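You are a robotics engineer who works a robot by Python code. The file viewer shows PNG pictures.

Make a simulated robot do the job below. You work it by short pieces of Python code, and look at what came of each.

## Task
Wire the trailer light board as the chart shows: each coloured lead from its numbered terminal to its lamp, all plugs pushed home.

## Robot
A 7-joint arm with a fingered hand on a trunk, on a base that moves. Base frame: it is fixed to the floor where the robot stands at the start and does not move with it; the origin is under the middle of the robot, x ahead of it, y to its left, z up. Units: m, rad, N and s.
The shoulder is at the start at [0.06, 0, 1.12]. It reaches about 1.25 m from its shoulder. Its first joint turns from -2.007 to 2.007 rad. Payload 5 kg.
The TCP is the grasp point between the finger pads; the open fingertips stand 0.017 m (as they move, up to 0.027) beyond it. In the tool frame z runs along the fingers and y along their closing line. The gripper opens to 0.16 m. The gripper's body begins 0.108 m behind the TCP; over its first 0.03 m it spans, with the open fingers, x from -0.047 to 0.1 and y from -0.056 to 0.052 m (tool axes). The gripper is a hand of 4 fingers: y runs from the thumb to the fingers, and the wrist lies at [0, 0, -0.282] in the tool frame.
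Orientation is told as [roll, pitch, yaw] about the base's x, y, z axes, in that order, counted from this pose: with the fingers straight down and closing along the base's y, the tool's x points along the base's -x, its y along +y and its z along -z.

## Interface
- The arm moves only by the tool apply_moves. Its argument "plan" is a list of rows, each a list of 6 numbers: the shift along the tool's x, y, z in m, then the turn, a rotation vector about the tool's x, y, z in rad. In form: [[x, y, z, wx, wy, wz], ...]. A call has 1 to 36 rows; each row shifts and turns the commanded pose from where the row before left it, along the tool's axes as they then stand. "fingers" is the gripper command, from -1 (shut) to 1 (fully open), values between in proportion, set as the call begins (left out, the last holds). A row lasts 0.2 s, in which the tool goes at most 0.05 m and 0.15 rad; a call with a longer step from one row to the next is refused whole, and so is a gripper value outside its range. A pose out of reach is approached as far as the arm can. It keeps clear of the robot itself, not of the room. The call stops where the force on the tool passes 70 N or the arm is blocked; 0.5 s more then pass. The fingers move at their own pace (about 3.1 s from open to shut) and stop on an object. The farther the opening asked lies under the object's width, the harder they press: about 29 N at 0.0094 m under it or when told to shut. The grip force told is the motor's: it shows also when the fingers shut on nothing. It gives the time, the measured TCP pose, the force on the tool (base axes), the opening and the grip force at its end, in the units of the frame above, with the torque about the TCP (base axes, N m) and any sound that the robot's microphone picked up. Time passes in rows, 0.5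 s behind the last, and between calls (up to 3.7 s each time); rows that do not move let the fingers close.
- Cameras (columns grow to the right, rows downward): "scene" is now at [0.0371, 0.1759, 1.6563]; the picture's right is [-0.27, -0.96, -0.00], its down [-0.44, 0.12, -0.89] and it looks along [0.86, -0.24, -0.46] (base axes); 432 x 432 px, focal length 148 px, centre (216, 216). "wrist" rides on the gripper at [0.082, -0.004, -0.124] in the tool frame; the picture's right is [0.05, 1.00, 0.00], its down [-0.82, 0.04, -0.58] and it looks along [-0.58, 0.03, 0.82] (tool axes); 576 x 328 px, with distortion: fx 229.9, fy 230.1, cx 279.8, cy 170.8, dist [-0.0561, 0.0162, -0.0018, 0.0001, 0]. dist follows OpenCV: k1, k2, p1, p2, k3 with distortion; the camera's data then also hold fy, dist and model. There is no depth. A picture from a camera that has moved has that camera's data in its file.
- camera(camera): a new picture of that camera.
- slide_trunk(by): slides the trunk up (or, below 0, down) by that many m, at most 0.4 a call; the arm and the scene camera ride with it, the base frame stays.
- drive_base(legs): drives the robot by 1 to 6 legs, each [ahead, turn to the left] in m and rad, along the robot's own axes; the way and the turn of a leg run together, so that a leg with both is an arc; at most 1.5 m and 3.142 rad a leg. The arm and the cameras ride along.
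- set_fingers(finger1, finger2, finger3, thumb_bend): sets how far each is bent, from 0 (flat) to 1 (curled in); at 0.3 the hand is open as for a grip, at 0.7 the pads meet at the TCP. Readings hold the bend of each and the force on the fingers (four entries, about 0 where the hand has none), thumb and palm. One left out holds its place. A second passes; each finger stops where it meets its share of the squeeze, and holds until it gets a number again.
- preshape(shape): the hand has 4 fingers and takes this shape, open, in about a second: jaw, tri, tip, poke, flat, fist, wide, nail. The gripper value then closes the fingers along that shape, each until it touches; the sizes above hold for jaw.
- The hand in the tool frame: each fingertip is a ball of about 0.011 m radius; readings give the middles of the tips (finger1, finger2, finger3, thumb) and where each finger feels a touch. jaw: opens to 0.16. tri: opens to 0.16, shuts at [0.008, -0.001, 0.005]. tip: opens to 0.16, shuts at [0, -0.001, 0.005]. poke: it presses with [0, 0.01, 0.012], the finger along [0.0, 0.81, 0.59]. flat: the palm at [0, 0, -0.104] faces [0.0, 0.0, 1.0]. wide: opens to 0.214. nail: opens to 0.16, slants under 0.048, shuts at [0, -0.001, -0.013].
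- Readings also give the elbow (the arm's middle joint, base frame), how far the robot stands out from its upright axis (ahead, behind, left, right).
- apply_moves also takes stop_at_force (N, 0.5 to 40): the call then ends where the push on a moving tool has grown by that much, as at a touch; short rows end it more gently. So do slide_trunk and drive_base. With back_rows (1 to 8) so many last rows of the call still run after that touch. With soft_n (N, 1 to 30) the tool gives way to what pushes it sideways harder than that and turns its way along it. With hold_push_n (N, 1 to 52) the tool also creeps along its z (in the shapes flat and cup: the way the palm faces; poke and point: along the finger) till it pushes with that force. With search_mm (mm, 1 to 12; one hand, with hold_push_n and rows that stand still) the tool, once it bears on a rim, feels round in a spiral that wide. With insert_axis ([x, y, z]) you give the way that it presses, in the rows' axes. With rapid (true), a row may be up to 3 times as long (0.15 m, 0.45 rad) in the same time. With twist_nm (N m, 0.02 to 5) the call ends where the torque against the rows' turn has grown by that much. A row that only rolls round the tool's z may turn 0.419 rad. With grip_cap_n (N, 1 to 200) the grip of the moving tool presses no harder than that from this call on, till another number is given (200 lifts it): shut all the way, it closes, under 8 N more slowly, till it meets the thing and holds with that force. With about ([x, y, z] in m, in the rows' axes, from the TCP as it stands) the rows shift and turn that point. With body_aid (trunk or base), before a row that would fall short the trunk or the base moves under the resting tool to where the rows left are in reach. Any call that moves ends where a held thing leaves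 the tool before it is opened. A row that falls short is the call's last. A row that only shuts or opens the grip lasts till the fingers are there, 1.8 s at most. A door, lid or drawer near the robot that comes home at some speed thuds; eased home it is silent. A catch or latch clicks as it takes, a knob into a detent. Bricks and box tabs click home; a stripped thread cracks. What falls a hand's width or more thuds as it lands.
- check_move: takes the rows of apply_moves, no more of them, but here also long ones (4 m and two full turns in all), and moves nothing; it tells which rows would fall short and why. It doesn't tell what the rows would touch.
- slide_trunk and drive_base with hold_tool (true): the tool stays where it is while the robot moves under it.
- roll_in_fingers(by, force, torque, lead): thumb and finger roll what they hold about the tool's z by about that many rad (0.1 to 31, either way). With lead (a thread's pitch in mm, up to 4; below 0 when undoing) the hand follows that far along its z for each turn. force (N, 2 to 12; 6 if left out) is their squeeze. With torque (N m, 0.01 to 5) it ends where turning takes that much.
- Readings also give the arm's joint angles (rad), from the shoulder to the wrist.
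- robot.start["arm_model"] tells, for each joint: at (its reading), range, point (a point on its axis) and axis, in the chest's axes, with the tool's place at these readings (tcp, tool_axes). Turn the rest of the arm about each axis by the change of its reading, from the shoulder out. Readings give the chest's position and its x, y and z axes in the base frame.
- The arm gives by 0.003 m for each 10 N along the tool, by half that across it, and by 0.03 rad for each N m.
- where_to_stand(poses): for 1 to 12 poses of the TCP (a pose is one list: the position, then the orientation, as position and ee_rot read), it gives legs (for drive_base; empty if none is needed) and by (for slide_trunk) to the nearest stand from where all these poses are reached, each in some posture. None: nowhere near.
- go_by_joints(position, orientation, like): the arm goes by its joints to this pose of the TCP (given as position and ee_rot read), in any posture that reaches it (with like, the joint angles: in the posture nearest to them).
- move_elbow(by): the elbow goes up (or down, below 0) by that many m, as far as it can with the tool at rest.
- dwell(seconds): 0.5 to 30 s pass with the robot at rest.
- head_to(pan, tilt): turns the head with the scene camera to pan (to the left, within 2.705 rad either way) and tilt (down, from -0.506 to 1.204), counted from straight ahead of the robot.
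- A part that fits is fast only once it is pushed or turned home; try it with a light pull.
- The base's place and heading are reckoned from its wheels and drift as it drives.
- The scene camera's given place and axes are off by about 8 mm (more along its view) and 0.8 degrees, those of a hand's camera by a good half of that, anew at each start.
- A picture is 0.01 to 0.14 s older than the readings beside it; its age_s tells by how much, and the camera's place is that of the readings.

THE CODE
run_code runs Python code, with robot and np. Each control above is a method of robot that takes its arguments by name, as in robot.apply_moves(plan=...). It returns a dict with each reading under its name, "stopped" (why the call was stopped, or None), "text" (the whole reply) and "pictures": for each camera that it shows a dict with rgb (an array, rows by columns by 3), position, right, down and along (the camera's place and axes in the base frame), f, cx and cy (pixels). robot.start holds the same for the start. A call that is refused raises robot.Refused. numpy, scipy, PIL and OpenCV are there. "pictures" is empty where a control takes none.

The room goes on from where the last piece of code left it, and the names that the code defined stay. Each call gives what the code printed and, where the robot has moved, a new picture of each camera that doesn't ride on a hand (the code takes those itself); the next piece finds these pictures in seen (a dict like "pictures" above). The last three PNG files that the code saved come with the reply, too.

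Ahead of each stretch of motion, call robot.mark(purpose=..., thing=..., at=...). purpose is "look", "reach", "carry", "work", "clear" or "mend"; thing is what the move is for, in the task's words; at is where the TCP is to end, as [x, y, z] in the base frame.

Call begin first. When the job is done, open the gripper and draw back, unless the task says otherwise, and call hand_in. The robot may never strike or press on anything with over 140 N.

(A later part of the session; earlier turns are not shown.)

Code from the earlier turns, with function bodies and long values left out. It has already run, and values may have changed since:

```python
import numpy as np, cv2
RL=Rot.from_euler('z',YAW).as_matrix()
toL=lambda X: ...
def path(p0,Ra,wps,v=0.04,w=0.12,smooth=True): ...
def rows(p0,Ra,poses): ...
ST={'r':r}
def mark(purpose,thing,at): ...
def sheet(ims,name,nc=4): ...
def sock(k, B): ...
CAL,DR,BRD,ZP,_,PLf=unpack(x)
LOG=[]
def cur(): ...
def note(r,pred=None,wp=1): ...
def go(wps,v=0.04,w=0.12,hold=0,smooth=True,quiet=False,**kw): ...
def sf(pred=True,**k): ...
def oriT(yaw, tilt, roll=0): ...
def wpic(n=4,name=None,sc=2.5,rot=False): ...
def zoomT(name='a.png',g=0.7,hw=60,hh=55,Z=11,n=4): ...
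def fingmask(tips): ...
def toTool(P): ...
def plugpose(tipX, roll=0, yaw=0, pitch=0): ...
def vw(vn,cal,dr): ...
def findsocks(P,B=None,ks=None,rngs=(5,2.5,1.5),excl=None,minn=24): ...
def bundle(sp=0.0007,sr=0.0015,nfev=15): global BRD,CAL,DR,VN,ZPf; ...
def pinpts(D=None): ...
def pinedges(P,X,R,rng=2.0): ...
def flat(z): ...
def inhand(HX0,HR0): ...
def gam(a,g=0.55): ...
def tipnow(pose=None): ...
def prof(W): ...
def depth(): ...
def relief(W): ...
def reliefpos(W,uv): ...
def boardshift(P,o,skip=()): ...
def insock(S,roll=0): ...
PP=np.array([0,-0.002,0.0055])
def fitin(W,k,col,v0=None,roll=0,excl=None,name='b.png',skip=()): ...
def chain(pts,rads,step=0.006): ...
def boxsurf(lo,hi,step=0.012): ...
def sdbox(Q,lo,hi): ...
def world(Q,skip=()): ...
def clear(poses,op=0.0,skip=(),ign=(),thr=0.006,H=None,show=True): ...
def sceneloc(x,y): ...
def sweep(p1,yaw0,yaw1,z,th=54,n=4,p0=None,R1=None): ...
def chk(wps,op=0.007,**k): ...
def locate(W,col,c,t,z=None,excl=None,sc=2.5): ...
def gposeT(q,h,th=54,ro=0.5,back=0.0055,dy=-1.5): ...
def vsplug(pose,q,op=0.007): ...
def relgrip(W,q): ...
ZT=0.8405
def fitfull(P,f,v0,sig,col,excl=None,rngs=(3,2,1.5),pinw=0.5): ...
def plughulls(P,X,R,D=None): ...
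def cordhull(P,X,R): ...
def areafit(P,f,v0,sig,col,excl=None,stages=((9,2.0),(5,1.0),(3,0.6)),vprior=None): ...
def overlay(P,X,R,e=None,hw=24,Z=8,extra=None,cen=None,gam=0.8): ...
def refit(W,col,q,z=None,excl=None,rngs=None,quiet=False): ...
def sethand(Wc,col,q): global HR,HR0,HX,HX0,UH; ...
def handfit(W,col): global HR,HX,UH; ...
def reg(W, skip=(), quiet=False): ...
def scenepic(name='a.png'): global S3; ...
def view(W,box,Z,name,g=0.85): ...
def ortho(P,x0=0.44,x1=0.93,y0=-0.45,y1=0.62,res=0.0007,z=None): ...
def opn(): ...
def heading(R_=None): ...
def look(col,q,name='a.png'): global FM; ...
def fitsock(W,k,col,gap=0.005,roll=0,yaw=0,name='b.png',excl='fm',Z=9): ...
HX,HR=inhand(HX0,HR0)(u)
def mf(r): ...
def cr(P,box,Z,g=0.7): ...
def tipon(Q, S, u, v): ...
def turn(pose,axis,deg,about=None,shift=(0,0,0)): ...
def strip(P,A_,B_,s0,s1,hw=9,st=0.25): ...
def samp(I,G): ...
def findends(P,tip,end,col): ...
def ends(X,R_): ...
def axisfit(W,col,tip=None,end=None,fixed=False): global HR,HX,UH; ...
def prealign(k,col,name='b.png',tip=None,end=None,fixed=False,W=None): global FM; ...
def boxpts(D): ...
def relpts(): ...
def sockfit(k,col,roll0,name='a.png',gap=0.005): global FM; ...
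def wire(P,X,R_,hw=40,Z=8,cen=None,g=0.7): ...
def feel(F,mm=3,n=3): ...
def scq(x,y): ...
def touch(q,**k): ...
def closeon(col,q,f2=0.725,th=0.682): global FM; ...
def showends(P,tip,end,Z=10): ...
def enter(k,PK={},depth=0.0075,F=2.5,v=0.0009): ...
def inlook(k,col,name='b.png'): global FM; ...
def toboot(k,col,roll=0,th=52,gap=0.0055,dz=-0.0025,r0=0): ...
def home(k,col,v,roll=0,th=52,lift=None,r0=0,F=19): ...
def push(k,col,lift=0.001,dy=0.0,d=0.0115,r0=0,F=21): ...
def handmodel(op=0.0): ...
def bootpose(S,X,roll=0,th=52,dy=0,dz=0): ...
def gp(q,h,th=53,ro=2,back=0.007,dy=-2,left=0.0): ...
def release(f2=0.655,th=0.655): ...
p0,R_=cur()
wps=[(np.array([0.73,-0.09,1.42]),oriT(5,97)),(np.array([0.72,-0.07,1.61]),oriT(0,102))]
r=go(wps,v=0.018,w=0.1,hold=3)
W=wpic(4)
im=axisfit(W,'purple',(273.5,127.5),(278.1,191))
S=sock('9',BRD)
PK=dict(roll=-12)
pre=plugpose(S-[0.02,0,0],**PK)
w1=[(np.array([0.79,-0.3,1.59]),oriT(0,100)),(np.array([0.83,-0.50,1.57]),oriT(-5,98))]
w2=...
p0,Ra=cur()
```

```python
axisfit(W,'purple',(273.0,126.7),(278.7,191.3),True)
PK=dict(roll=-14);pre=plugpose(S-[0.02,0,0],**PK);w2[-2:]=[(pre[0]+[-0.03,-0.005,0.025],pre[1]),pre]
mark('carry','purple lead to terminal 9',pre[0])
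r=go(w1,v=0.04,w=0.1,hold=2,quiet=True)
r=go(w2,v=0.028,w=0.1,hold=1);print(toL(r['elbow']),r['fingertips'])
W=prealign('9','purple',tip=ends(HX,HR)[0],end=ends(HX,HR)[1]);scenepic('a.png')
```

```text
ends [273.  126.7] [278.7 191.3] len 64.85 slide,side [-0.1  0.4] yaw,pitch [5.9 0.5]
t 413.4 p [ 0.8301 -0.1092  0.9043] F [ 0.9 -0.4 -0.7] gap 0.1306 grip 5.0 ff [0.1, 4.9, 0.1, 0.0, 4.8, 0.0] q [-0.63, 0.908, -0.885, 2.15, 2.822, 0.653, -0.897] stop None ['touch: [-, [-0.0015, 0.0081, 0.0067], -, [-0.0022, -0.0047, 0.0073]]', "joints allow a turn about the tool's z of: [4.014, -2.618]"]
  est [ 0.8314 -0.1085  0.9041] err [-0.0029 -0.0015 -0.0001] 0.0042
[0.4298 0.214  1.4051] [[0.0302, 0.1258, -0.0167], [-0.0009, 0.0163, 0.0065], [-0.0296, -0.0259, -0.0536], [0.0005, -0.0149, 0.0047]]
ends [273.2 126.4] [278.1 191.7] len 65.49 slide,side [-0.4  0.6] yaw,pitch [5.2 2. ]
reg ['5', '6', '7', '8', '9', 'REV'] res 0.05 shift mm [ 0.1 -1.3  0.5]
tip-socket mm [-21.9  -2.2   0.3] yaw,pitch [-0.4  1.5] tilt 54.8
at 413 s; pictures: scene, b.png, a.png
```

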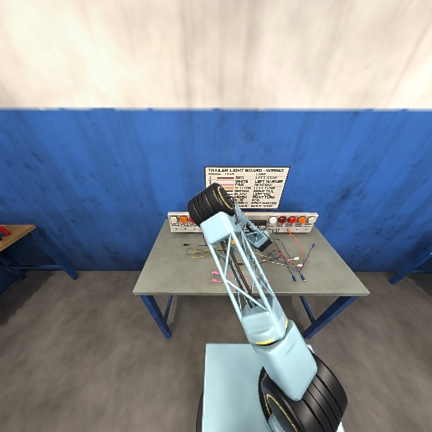

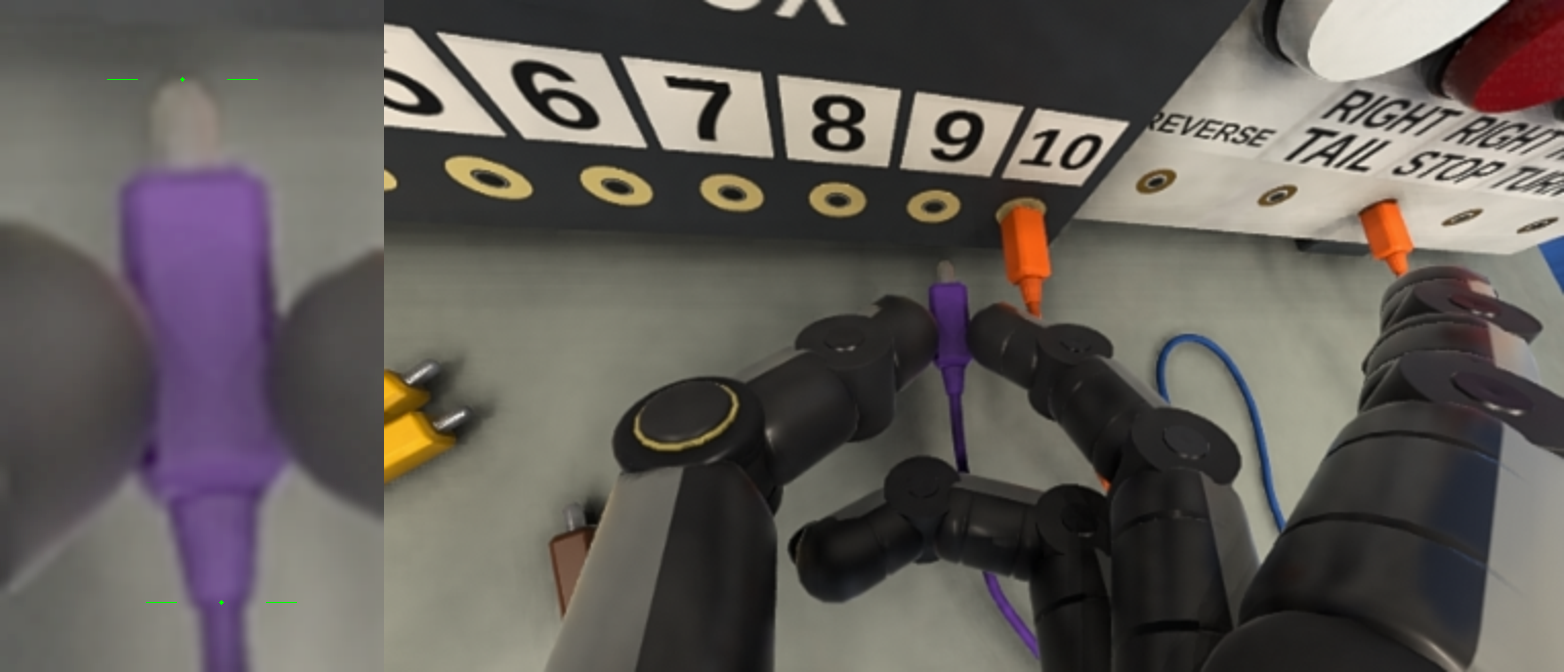

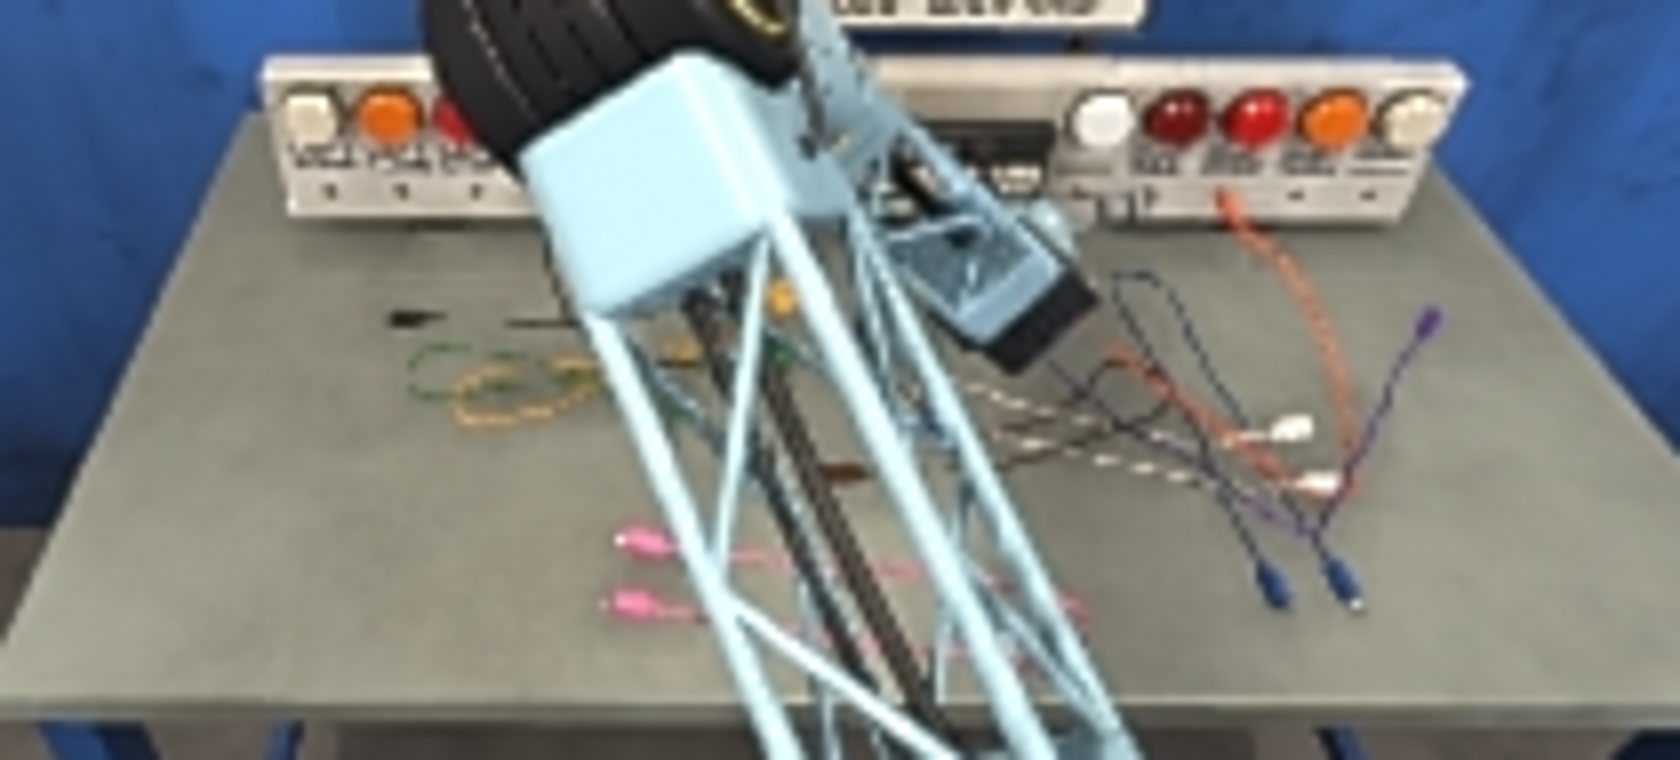

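```python
print([ (np.round(j['range'],2)) for j in robot.start['arm_model']['joints']] if 'joints' in robot.start['arm_model'] else robot.start['arm_model'].keys())
mark('work','purple plug into terminal 9',plugpose(S+[0.0055,0,0],**PK)[0])
r=go([plugpose(S-[0.006,0,0],**PK)],v=0.006,w=0.05,quiet=True)
W=wpic(4);Q,pose,o=reg(W);ST['est']=pose;print(((tipnow()-S)*1000).round(1))
r=enter('9',PK);W,E,gap,yaw,pit=inlook('9','purple')
```

```text
dict_keys(['at', 'range', 'point', 'axis', 'slides', 'tcp', 'tool_axes'])
reg ['5', '6', '7', '8', '9', 'REV', 'RTa'] res 0.11 shift mm [1.1 0.5 1.3]
[-5.8  0.2  0.1]
stopped [-0.4 -0.2 -0.1] [0.0, 0.0, 0.0, 0.0, 0.0, 0.0] tip [ 4.   1.7 -0.7] []
9 gap 9.7 yaw 6.0 pitch -0.1 boot-socket [-46.1  -4.9   0.1] rigid tip [ 4.6  1.3 -0.1] boot moved px [9.1 4.8] rings 6
at 417 s; pictures: scene, b.png
```

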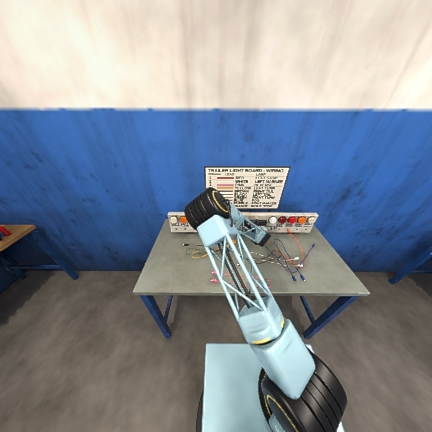

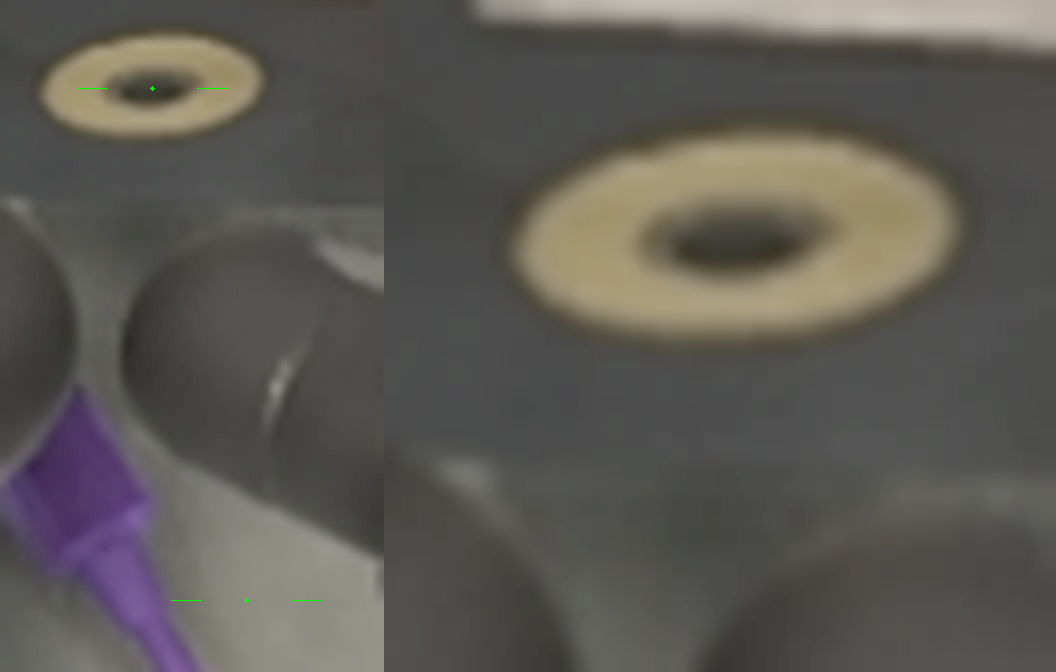

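```python
for r_,_,_ in LOG[-6:]:
    print(r_['t'],r_['finger forces'],r_['fingertips'][1],r_['fingertips'][3],r_['stopped'],[l for l in r_['text'].split('\n') if l.startswith(('touch','heard'))],toL(r_['position']).round(4),(np.array(r_['force'])@RL).round(1))
print(np.round(robot.start['arm_model']['range'],2))
W=wpic(4,'a.png')
```

```text
392.3 [0.1, 5.7, 0.0, 0.0, 5.7, 0.0] [-0.0009, 0.0163, 0.0065] [0.0005, -0.0149, 0.0047] None ['touch: [-, [-0.0005, 0.0086, 0.0066], -, [-0.0014, -0.0052, 0.0059]]'] [ 0.7189 -0.0689  1.6111] [-0.   0.1 -0.3]
399.1 [0.0, 5.7, 0.0, 0.0, 5.6, 0.0] [-0.0009, 0.0163, 0.0065] [0.0005, -0.0149, 0.0047] None ['touch: [-, [-0.0007, 0.0084, 0.0057], -, [-0.0005, -0.0046, 0.0057]]'] [ 0.829  -0.5008  1.5689] [ 0.  -0.2 -0.5]
413.4 [0.1, 4.9, 0.1, 0.0, 4.8, 0.0] [-0.0009, 0.0163, 0.0065] [0.0005, -0.0149, 0.0047] None ['touch: [-, [-0.0015, 0.0081, 0.0067], -, [-0.0022, -0.0047, 0.0073]]'] [ 0.8301 -0.1092  0.9043] [ 0.9 -0.4 -0.7]
414.8 [0.0, 4.9, 0.0, 0.1, 4.8, 0.1] [-0.0009, 0.0163, 0.0065] [0.0005, -0.0149, 0.0047] None ['touch: [-, [-0.0015, 0.0074, 0.0067], -, [-0.0021, -0.0056, 0.0083]]'] [ 0.8462 -0.106   0.9044] [-0.4  1.  -0.2]
415.6 [0.0, 4.9, 0.1, 0.0, 4.7, 0.0] [-0.0009, 0.0163, 0.0065] [0.0005, -0.0149, 0.0047] None ['touch: [-, [-0.0019, 0.008, 0.0072], -, [-0.0013, -0.0048, 0.0065]]'] [ 0.8519 -0.1066  0.9045] [ 0.3 -0.1  0.3]
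417.3 [0.0, 0.0, 0.0, 0.0, 0.0, 0.0] [0.0001, 0.0098, 0.0041] [-0.0004, -0.0169, 0.0047] stopped in row 7: the held thing left the tool; the commanded pose is now the measured one [] [ 0.8567 -0.1062  0.9045] [-0.4 -0.2 -0.1]
[[-1.95  1.95]
 [-0.31  2.71]
 [-2.57  2.57]
 [ 0.03  2.57]
 [-2.86  2.86]
 [-2.01  2.01]
 [-3.    3.  ]]
at 417 s; pictures: a.png
```

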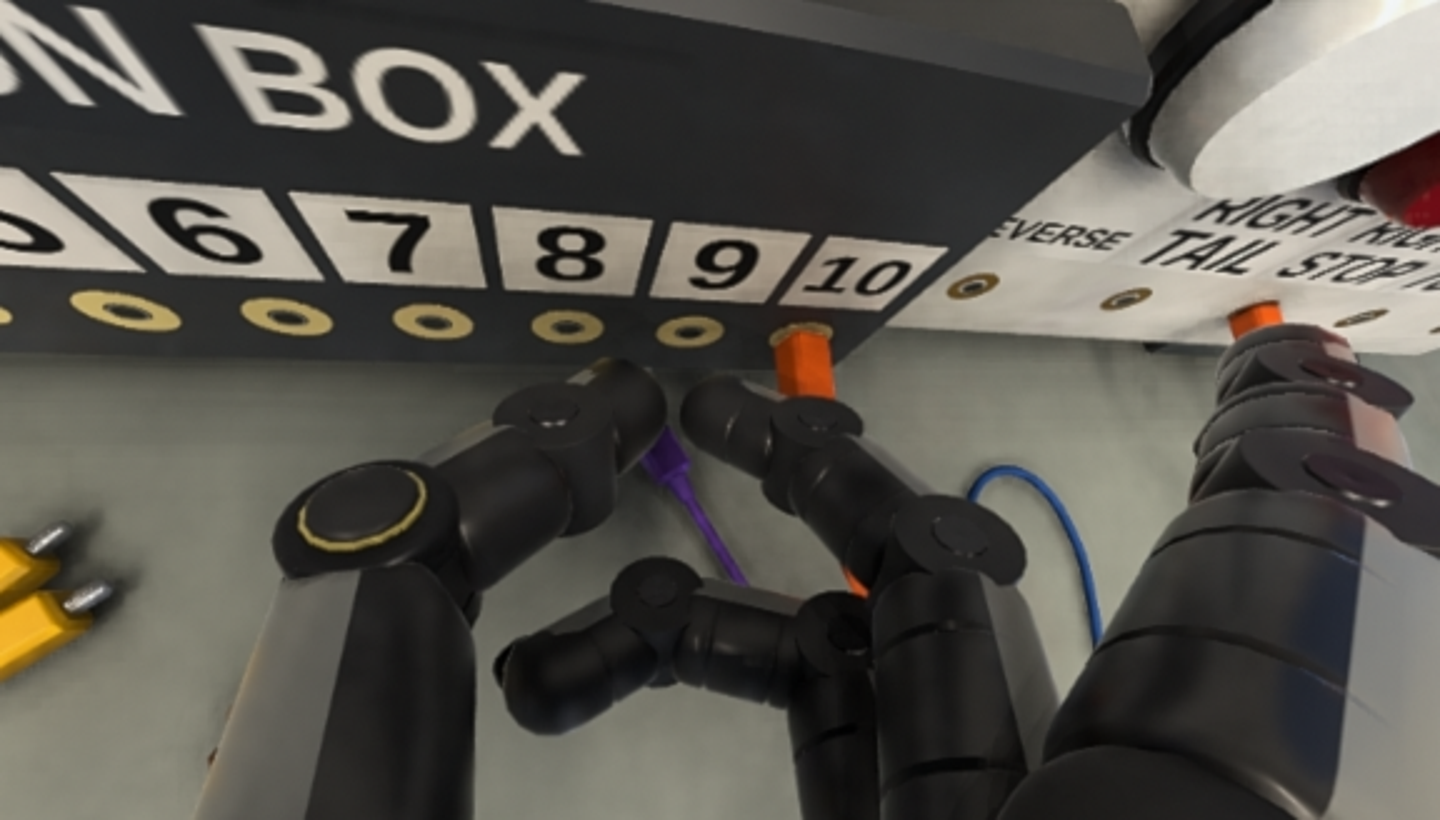

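```python
mark('mend','purple plug',(0.84,-0.11,0.857))
r=release();FM=fingmask(r['fingertips']);W=wpic(6,'a.png');print(r['fingertips'])
q,im=locate(W,'purple',(655,450),(630,410),excl=FM);sheet([im],'b.png')
for dy in(-2,-10,-18):
    print(dy,end=' ');clear([gp(q,0,dy=dy),gp(q,0.03,dy=dy)],0.005,thr=0.02)
```

```text
[[0.0302, 0.1258, -0.0167], [-0.0001, 0.0197, 0.0068], [-0.0296, -0.0259, -0.0536], [0.0, -0.0219, 0.0039]]
purple [ 0.8685 -0.1071] 28.6 rms 0.08 dil 0.3
-2 clearance mm {'f1/board': (-23.7, 0), 'f1/lamp': (7.6, 1), 'f2/table': (0.5, 0), 'f2/box': (4.5, 1), 'f2/plugs': (-13.8, 1), 'f3/table': (4.9, 0), 'f3/plugs': (19.1, 1), 'th/table': (0.1, 0)}
-10 clearance mm {'f1/board': (-7.0, 0), 'f1/lamp': (14.8, 1), 'f2/table': (0.5, 0), 'f2/box': (6.2, 1), 'f2/plugs': (-13.8, 1), 'f3/table': (4.9, 0), 'th/table': (0.1, 0), 'th/box': (18.0, 1)}
-18 clearance mm {'f1/board': (10.6, 0), 'f2/table': (0.5, 0), 'f2/box': (8.0, 1), 'f2/plugs': (-13.8, 1), 'f3/table': (4.9, 0), 'th/table': (0.1, 0), 'th/box': (14.2, 1)}
at 418 s; pictures: scene, a.png, b.png
```

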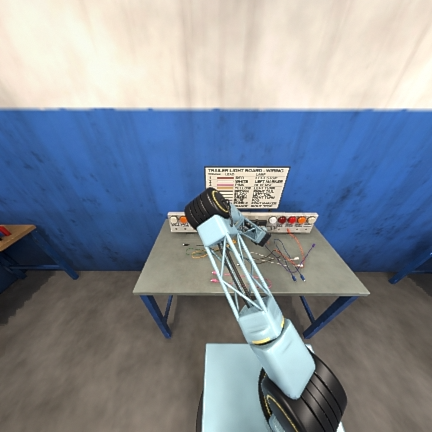

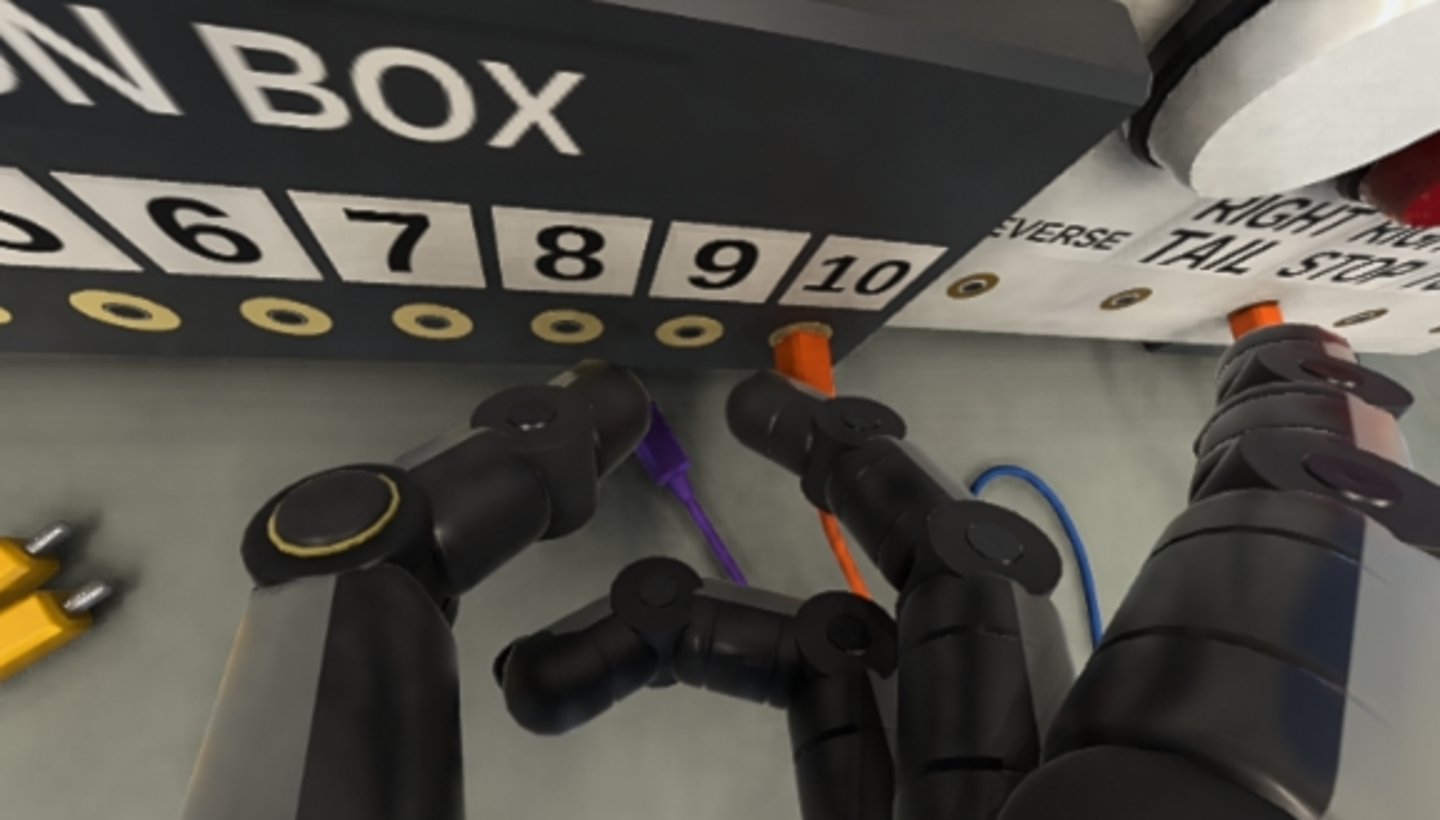

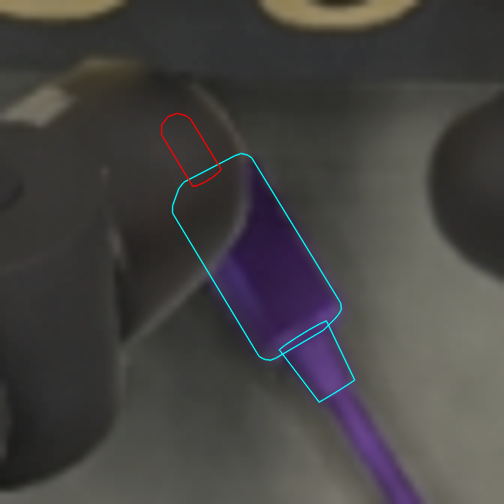

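```python
print(scq(863,335))
def tippose(C,yaw,th,ro,tip=(0,0.020,0.0065),h=0.0008):
    R_=oriT(yaw,th,ro);nail=min((R_@np.array([s_*.0055,-0.003,0.013]))[2] for s_ in(-1,1))
    return np.array([C[0],C[1],ZT-0.0012-nail+h])-R_@np.array(tip),R_
OC=np.array([(0.85,-0.145,0.894),(0.84,-0.146,0.892),(0.83,-0.149,0.889),(0.82,-0.153,0.884),(0.81,-0.158,0.878),(0.80,-0.163,0.87),(0.79,-0.169,0.863)])
def vscord(pose,C,op=0.005):
    return {n:round(float((np.linalg.norm((A[:,None,:3]@pose[1].T+pose[0])-C[None],axis=2)-A[:,3:4]).min()-0.002)*1000,1) for n,A in handmodel(op).items() if n in('f1','f2','f3')}
for yw in(-15,-22,-28):
    g_=tippose((0.842,-0.135),yw,47,3);print(yw,(g_[0]+g_[1]@PP).round(4),vscord(g_,OC),vscord((g_[0]+[0,0,0.02],g_[1]),OC),vsplug(g_,q,0.005),(g_[0]+g_[1]@[0,-0.041,0.005]).round(3));clear([g_,(g_[0]+[0,0,0.03],g_[1])],0.005,thr=0.015)
```

```text
[0.7694 0.008 ]
-15 [ 0.847  -0.1136  0.8546] {'f1': 42.5, 'f2': -11.0, 'f3': 20.5} {'f1': 57.9, 'f2': -10.5, 'f3': 24.7} {'f2': -0.7, 'th': 1.6} [ 0.857 -0.076  0.857]
clearance mm {'f2/table': (0.2, 0), 'f2/plugs': (0.9, 1), 'f3/table': (11.2, 0), 'th/table': (0.6, 0)}
-22 [ 0.8495 -0.1144  0.8546] {'f1': 41.2, 'f2': -6.4, 'f3': 26.7} {'f1': 56.3, 'f2': -8.6, 'f3': 29.8} {'f2': -0.8, 'th': -1.9} [ 0.864 -0.078  0.857]
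clearance mm {'f2/table': (0.2, 0), 'f2/plugs': (0.7, 1), 'f3/table': (11.2, 0), 'th/table': (0.6, 0), 'th/box': (14.7, 1)}
-28 [ 0.8517 -0.1153  0.8546] {'f1': 39.9, 'f2': -2.4, 'f3': 31.9} {'f1': 55.3, 'f2': -6.6, 'f3': 33.8} {'f2': -0.8, 'th': -5.1} [ 0.87  -0.081  0.857]
clearance mm {'f2/table': (0.2, 0), 'f2/plugs': (0.6, 1), 'f3/table': (11.2, 0), 'th/table': (0.6, 0), 'th/box': (11.0, 1)}
at 418 s; pictures: none, as the robot has not moved
```

```python
r=robot.set_fingers(thumb_bend=0.56);note(r,cur(),3)
A0=tippose((0.835,-0.139),-24,47,3);A1=tippose((0.841,-0.127),-22,47,3);A2=tippose((0.835,-0.075),-12,47,3)
p0,R_=cur();wps=[(p0+[-0.012,0.003,0.003],oriT(-14,52,-9)),(A0[0]+[-0.006,0.002,0.035],A0[1]),(A0[0]+[0,0,0.004],A0[1])]
chk(wps,0.005,v=0.01,w=0.08)
r=go(wps,v=0.01,w=0.08);W=wpic(4,'a.png');print(r['fingertips'])
```

```text
11 rows every row is in reach
clearance mm {'f2/table': (4.2, 10), 'f2/box': (15.8, 0), 'f2/plugs': (-0.9, 0), 'f3/table': (15.2, 10), 'th/table': (4.6, 10), 'th/box': (9.2, 0)}
t 421.6 p [ 0.8388 -0.1185  0.8618] F [-0.6 -0.6  0. ] gap 0.1555 grip 0.0 ff [0.0, 0.0, 0.0, 0.0, 0.0, 0.0] q [-0.627, 0.977, -0.89, 2.056, 2.641, 0.489, -0.286] stop None ["joints allow a turn about the tool's z of: [3.665, -2.793]"]
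  est [ 0.8387 -0.1189  0.8622] err [ 0.0001  0.0005 -0.0005] 0.0039
[[0.0302, 0.1258, -0.0167], [-0.0001, 0.0197, 0.0068], [-0.0296, -0.0259, -0.0536], [0.001, -0.0401, 0.0042]]
at 422 s; pictures: scene, a.png
```

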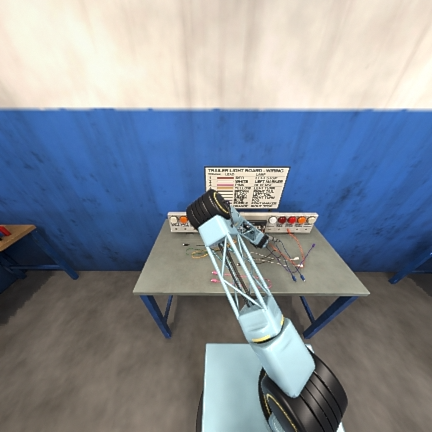

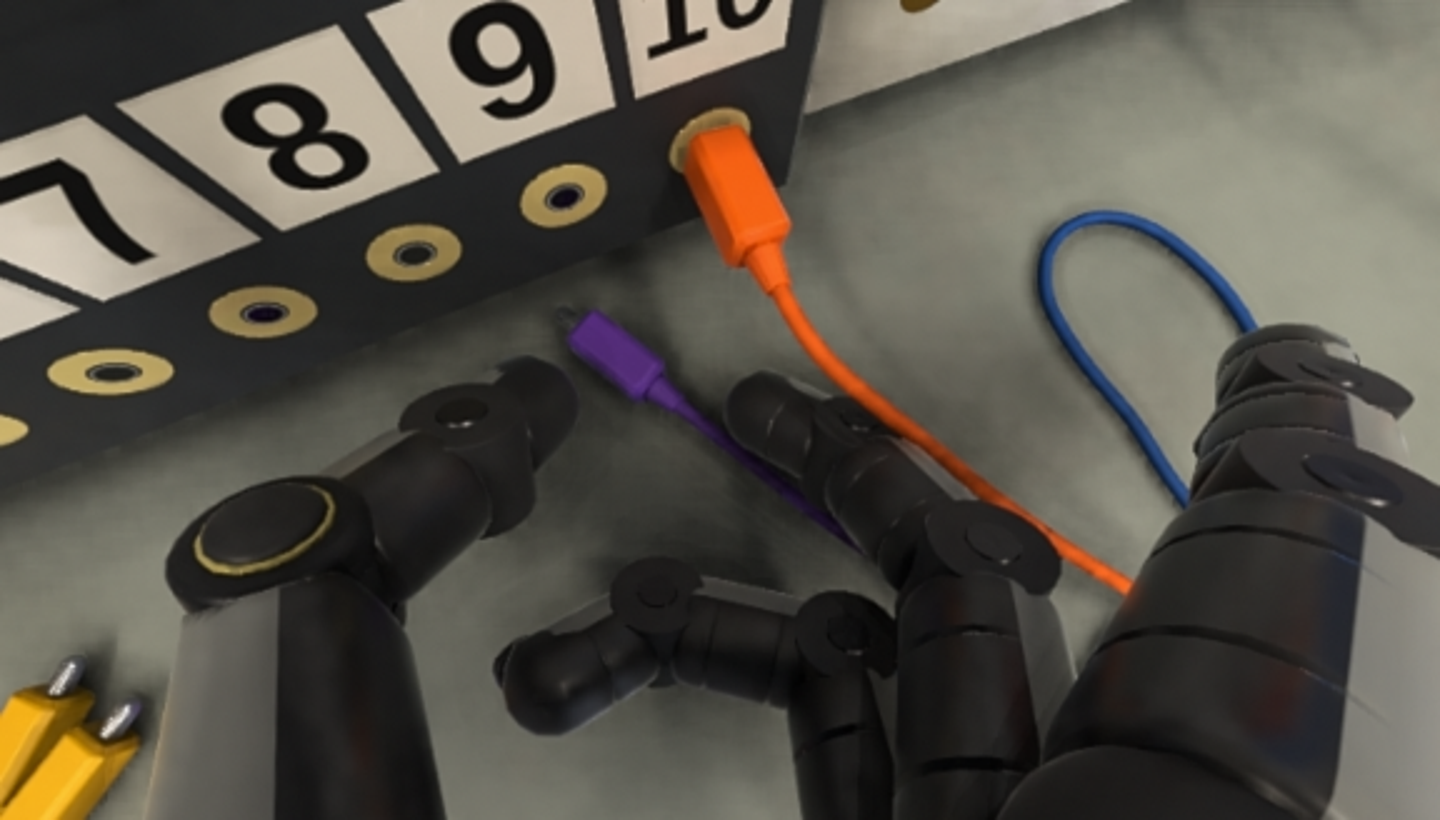

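```python
A1=tippose((0.845,-0.129),-22,47,3,h=0.0012);A2=tippose((0.843,-0.078),-12,47,3,h=0.0012)
r=go([(A0[0]+[0.004,0.001,0.0006],A0[1]),A1,A2],v=0.004,w=0.05,stop_at_force=5)
FM=fingmask(r['fingertips']);W=wpic(4,'a.png')
```

```text
t 425.8 p [ 0.8414 -0.0575  0.8575] F [-0.8  0.2  0. ] gap 0.1555 grip 0.0 ff [0.0, 0.0, 0.1, 0.0, 0.0, 0.0] q [-0.661, 0.974, -0.883, 2.075, 2.574, 0.616, -0.358] stop None ["joints allow a turn about the tool's z of: [3.84, -2.793]"]
  est [ 0.8422 -0.0577  0.8585] err [-0.001   0.0002 -0.0012] 0.0037
at 426 s; pictures: scene, a.png
```

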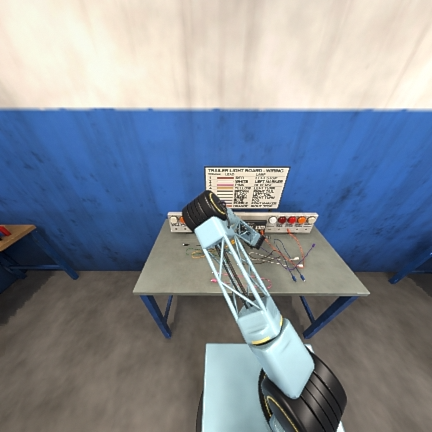

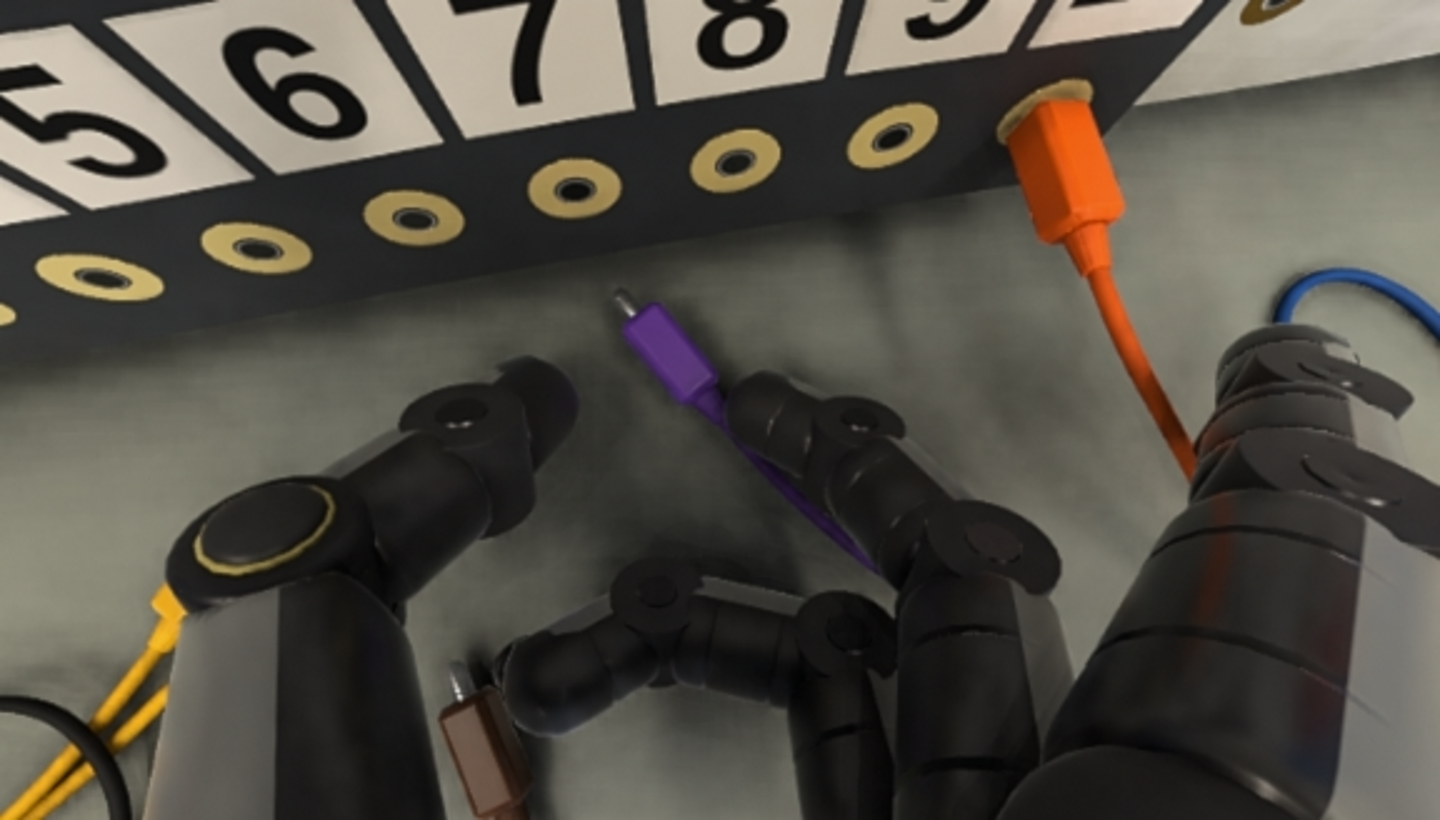

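```python
import inspect
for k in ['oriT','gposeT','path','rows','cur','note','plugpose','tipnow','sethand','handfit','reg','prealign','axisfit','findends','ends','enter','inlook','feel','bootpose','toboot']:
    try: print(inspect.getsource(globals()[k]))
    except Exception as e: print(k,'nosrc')
scenepic('s.png');W=wpic(4,'w.png')
```

```text
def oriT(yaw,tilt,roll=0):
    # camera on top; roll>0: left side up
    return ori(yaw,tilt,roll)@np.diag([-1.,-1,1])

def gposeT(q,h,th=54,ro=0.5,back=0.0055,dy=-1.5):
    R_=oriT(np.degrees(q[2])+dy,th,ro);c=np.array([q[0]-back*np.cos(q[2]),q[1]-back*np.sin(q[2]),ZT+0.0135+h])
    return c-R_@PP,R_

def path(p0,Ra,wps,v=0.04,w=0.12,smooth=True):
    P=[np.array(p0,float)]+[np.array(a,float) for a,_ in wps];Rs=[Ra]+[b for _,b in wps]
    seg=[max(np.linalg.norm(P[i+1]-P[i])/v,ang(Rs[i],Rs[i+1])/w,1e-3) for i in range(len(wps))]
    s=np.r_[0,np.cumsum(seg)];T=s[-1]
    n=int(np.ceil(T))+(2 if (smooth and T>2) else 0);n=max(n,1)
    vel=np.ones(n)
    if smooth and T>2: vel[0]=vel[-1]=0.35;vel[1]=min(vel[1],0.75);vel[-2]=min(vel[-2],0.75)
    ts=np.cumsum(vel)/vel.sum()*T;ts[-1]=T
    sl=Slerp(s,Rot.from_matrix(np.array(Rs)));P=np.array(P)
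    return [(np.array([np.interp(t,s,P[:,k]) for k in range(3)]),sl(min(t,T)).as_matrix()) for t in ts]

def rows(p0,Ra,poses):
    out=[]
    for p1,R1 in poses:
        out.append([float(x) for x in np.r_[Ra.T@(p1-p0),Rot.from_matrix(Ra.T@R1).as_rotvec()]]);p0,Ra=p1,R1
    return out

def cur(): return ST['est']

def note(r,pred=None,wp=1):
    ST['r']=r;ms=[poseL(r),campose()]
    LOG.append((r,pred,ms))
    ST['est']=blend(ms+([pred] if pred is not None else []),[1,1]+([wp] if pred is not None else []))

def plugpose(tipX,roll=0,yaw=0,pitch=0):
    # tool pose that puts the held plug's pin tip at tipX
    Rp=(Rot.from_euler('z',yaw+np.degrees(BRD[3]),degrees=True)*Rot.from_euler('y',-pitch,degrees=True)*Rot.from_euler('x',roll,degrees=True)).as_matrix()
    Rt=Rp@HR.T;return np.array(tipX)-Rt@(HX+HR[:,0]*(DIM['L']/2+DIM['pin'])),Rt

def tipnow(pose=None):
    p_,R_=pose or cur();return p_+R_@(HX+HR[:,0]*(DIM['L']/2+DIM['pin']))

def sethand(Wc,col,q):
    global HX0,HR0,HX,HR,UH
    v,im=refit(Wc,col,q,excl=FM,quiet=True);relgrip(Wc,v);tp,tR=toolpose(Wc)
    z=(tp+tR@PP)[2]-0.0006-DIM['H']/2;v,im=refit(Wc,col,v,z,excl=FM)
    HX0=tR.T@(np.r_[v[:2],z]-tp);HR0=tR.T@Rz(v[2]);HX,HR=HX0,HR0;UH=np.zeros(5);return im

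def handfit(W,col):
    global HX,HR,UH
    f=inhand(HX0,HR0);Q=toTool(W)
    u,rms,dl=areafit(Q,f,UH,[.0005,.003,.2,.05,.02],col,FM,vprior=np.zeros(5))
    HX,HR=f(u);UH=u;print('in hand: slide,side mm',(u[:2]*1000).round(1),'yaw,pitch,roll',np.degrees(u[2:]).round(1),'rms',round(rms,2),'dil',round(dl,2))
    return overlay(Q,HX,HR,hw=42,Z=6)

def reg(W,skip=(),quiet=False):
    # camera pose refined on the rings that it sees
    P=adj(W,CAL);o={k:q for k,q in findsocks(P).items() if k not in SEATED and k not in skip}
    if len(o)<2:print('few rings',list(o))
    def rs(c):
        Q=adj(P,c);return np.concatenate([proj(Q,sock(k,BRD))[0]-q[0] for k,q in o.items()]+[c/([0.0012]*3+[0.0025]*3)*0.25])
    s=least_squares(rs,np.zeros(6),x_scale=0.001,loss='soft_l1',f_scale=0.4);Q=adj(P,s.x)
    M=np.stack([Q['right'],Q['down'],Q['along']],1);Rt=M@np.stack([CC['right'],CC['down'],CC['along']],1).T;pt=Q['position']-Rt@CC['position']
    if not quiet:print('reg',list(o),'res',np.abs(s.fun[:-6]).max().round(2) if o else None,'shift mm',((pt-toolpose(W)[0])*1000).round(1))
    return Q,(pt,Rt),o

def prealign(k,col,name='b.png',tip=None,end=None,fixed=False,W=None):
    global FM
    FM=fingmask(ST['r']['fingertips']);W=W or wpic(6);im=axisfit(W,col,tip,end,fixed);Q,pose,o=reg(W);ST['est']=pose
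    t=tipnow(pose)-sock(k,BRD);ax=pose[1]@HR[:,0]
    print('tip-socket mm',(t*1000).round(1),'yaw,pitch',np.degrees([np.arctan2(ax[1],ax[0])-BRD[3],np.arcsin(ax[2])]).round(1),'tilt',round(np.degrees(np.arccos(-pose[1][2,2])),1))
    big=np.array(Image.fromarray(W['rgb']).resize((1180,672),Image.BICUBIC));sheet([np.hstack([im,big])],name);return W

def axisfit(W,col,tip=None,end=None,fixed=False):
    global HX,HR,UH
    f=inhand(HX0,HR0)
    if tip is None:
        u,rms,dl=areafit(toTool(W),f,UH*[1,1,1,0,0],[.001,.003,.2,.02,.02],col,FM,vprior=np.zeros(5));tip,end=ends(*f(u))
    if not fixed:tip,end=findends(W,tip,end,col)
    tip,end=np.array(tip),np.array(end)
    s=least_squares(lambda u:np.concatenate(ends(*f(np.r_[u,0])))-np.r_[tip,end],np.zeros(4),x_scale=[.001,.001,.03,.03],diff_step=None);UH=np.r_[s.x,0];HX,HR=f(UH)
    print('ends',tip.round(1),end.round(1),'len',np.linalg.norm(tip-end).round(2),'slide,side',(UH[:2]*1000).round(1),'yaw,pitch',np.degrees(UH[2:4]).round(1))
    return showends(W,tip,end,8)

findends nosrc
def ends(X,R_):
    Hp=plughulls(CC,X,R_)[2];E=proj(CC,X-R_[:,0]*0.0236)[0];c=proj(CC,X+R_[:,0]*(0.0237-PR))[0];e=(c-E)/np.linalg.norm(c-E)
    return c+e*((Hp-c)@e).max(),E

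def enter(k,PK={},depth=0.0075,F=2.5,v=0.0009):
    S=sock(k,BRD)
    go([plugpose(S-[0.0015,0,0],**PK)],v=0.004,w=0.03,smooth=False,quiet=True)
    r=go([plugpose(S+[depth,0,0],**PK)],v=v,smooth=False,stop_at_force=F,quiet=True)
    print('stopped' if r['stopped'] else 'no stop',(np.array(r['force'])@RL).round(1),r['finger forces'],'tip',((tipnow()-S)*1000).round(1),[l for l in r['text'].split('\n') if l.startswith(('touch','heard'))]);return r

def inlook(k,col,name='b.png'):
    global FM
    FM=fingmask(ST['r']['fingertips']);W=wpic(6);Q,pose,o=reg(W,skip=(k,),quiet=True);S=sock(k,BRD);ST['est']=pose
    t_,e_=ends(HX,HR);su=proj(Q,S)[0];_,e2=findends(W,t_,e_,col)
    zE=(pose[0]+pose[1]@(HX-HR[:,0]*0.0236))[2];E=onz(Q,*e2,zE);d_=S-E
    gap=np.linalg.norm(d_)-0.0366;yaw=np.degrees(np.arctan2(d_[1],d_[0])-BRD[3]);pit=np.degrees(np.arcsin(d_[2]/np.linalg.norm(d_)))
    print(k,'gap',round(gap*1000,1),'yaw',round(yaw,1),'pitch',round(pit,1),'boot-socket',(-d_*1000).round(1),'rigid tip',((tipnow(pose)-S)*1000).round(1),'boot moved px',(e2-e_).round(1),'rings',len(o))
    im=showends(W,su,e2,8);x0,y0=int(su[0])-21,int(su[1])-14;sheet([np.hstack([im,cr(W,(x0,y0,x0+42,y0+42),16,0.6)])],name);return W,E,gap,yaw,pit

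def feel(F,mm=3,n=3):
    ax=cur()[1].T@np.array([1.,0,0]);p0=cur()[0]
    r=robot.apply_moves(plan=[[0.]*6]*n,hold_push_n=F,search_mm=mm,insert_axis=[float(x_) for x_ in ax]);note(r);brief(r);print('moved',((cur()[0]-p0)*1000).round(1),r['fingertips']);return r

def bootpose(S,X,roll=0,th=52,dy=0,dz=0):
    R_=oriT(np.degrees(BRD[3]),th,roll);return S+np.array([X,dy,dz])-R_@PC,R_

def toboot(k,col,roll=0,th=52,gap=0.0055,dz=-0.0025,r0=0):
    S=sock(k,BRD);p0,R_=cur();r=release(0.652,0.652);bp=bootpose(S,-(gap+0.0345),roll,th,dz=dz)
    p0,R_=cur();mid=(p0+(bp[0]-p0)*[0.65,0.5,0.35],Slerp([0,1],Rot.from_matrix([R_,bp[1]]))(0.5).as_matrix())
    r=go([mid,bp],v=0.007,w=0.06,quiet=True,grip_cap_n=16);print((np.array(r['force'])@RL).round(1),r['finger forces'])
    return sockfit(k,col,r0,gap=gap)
at 426 s; pictures: s.png, w.png
```

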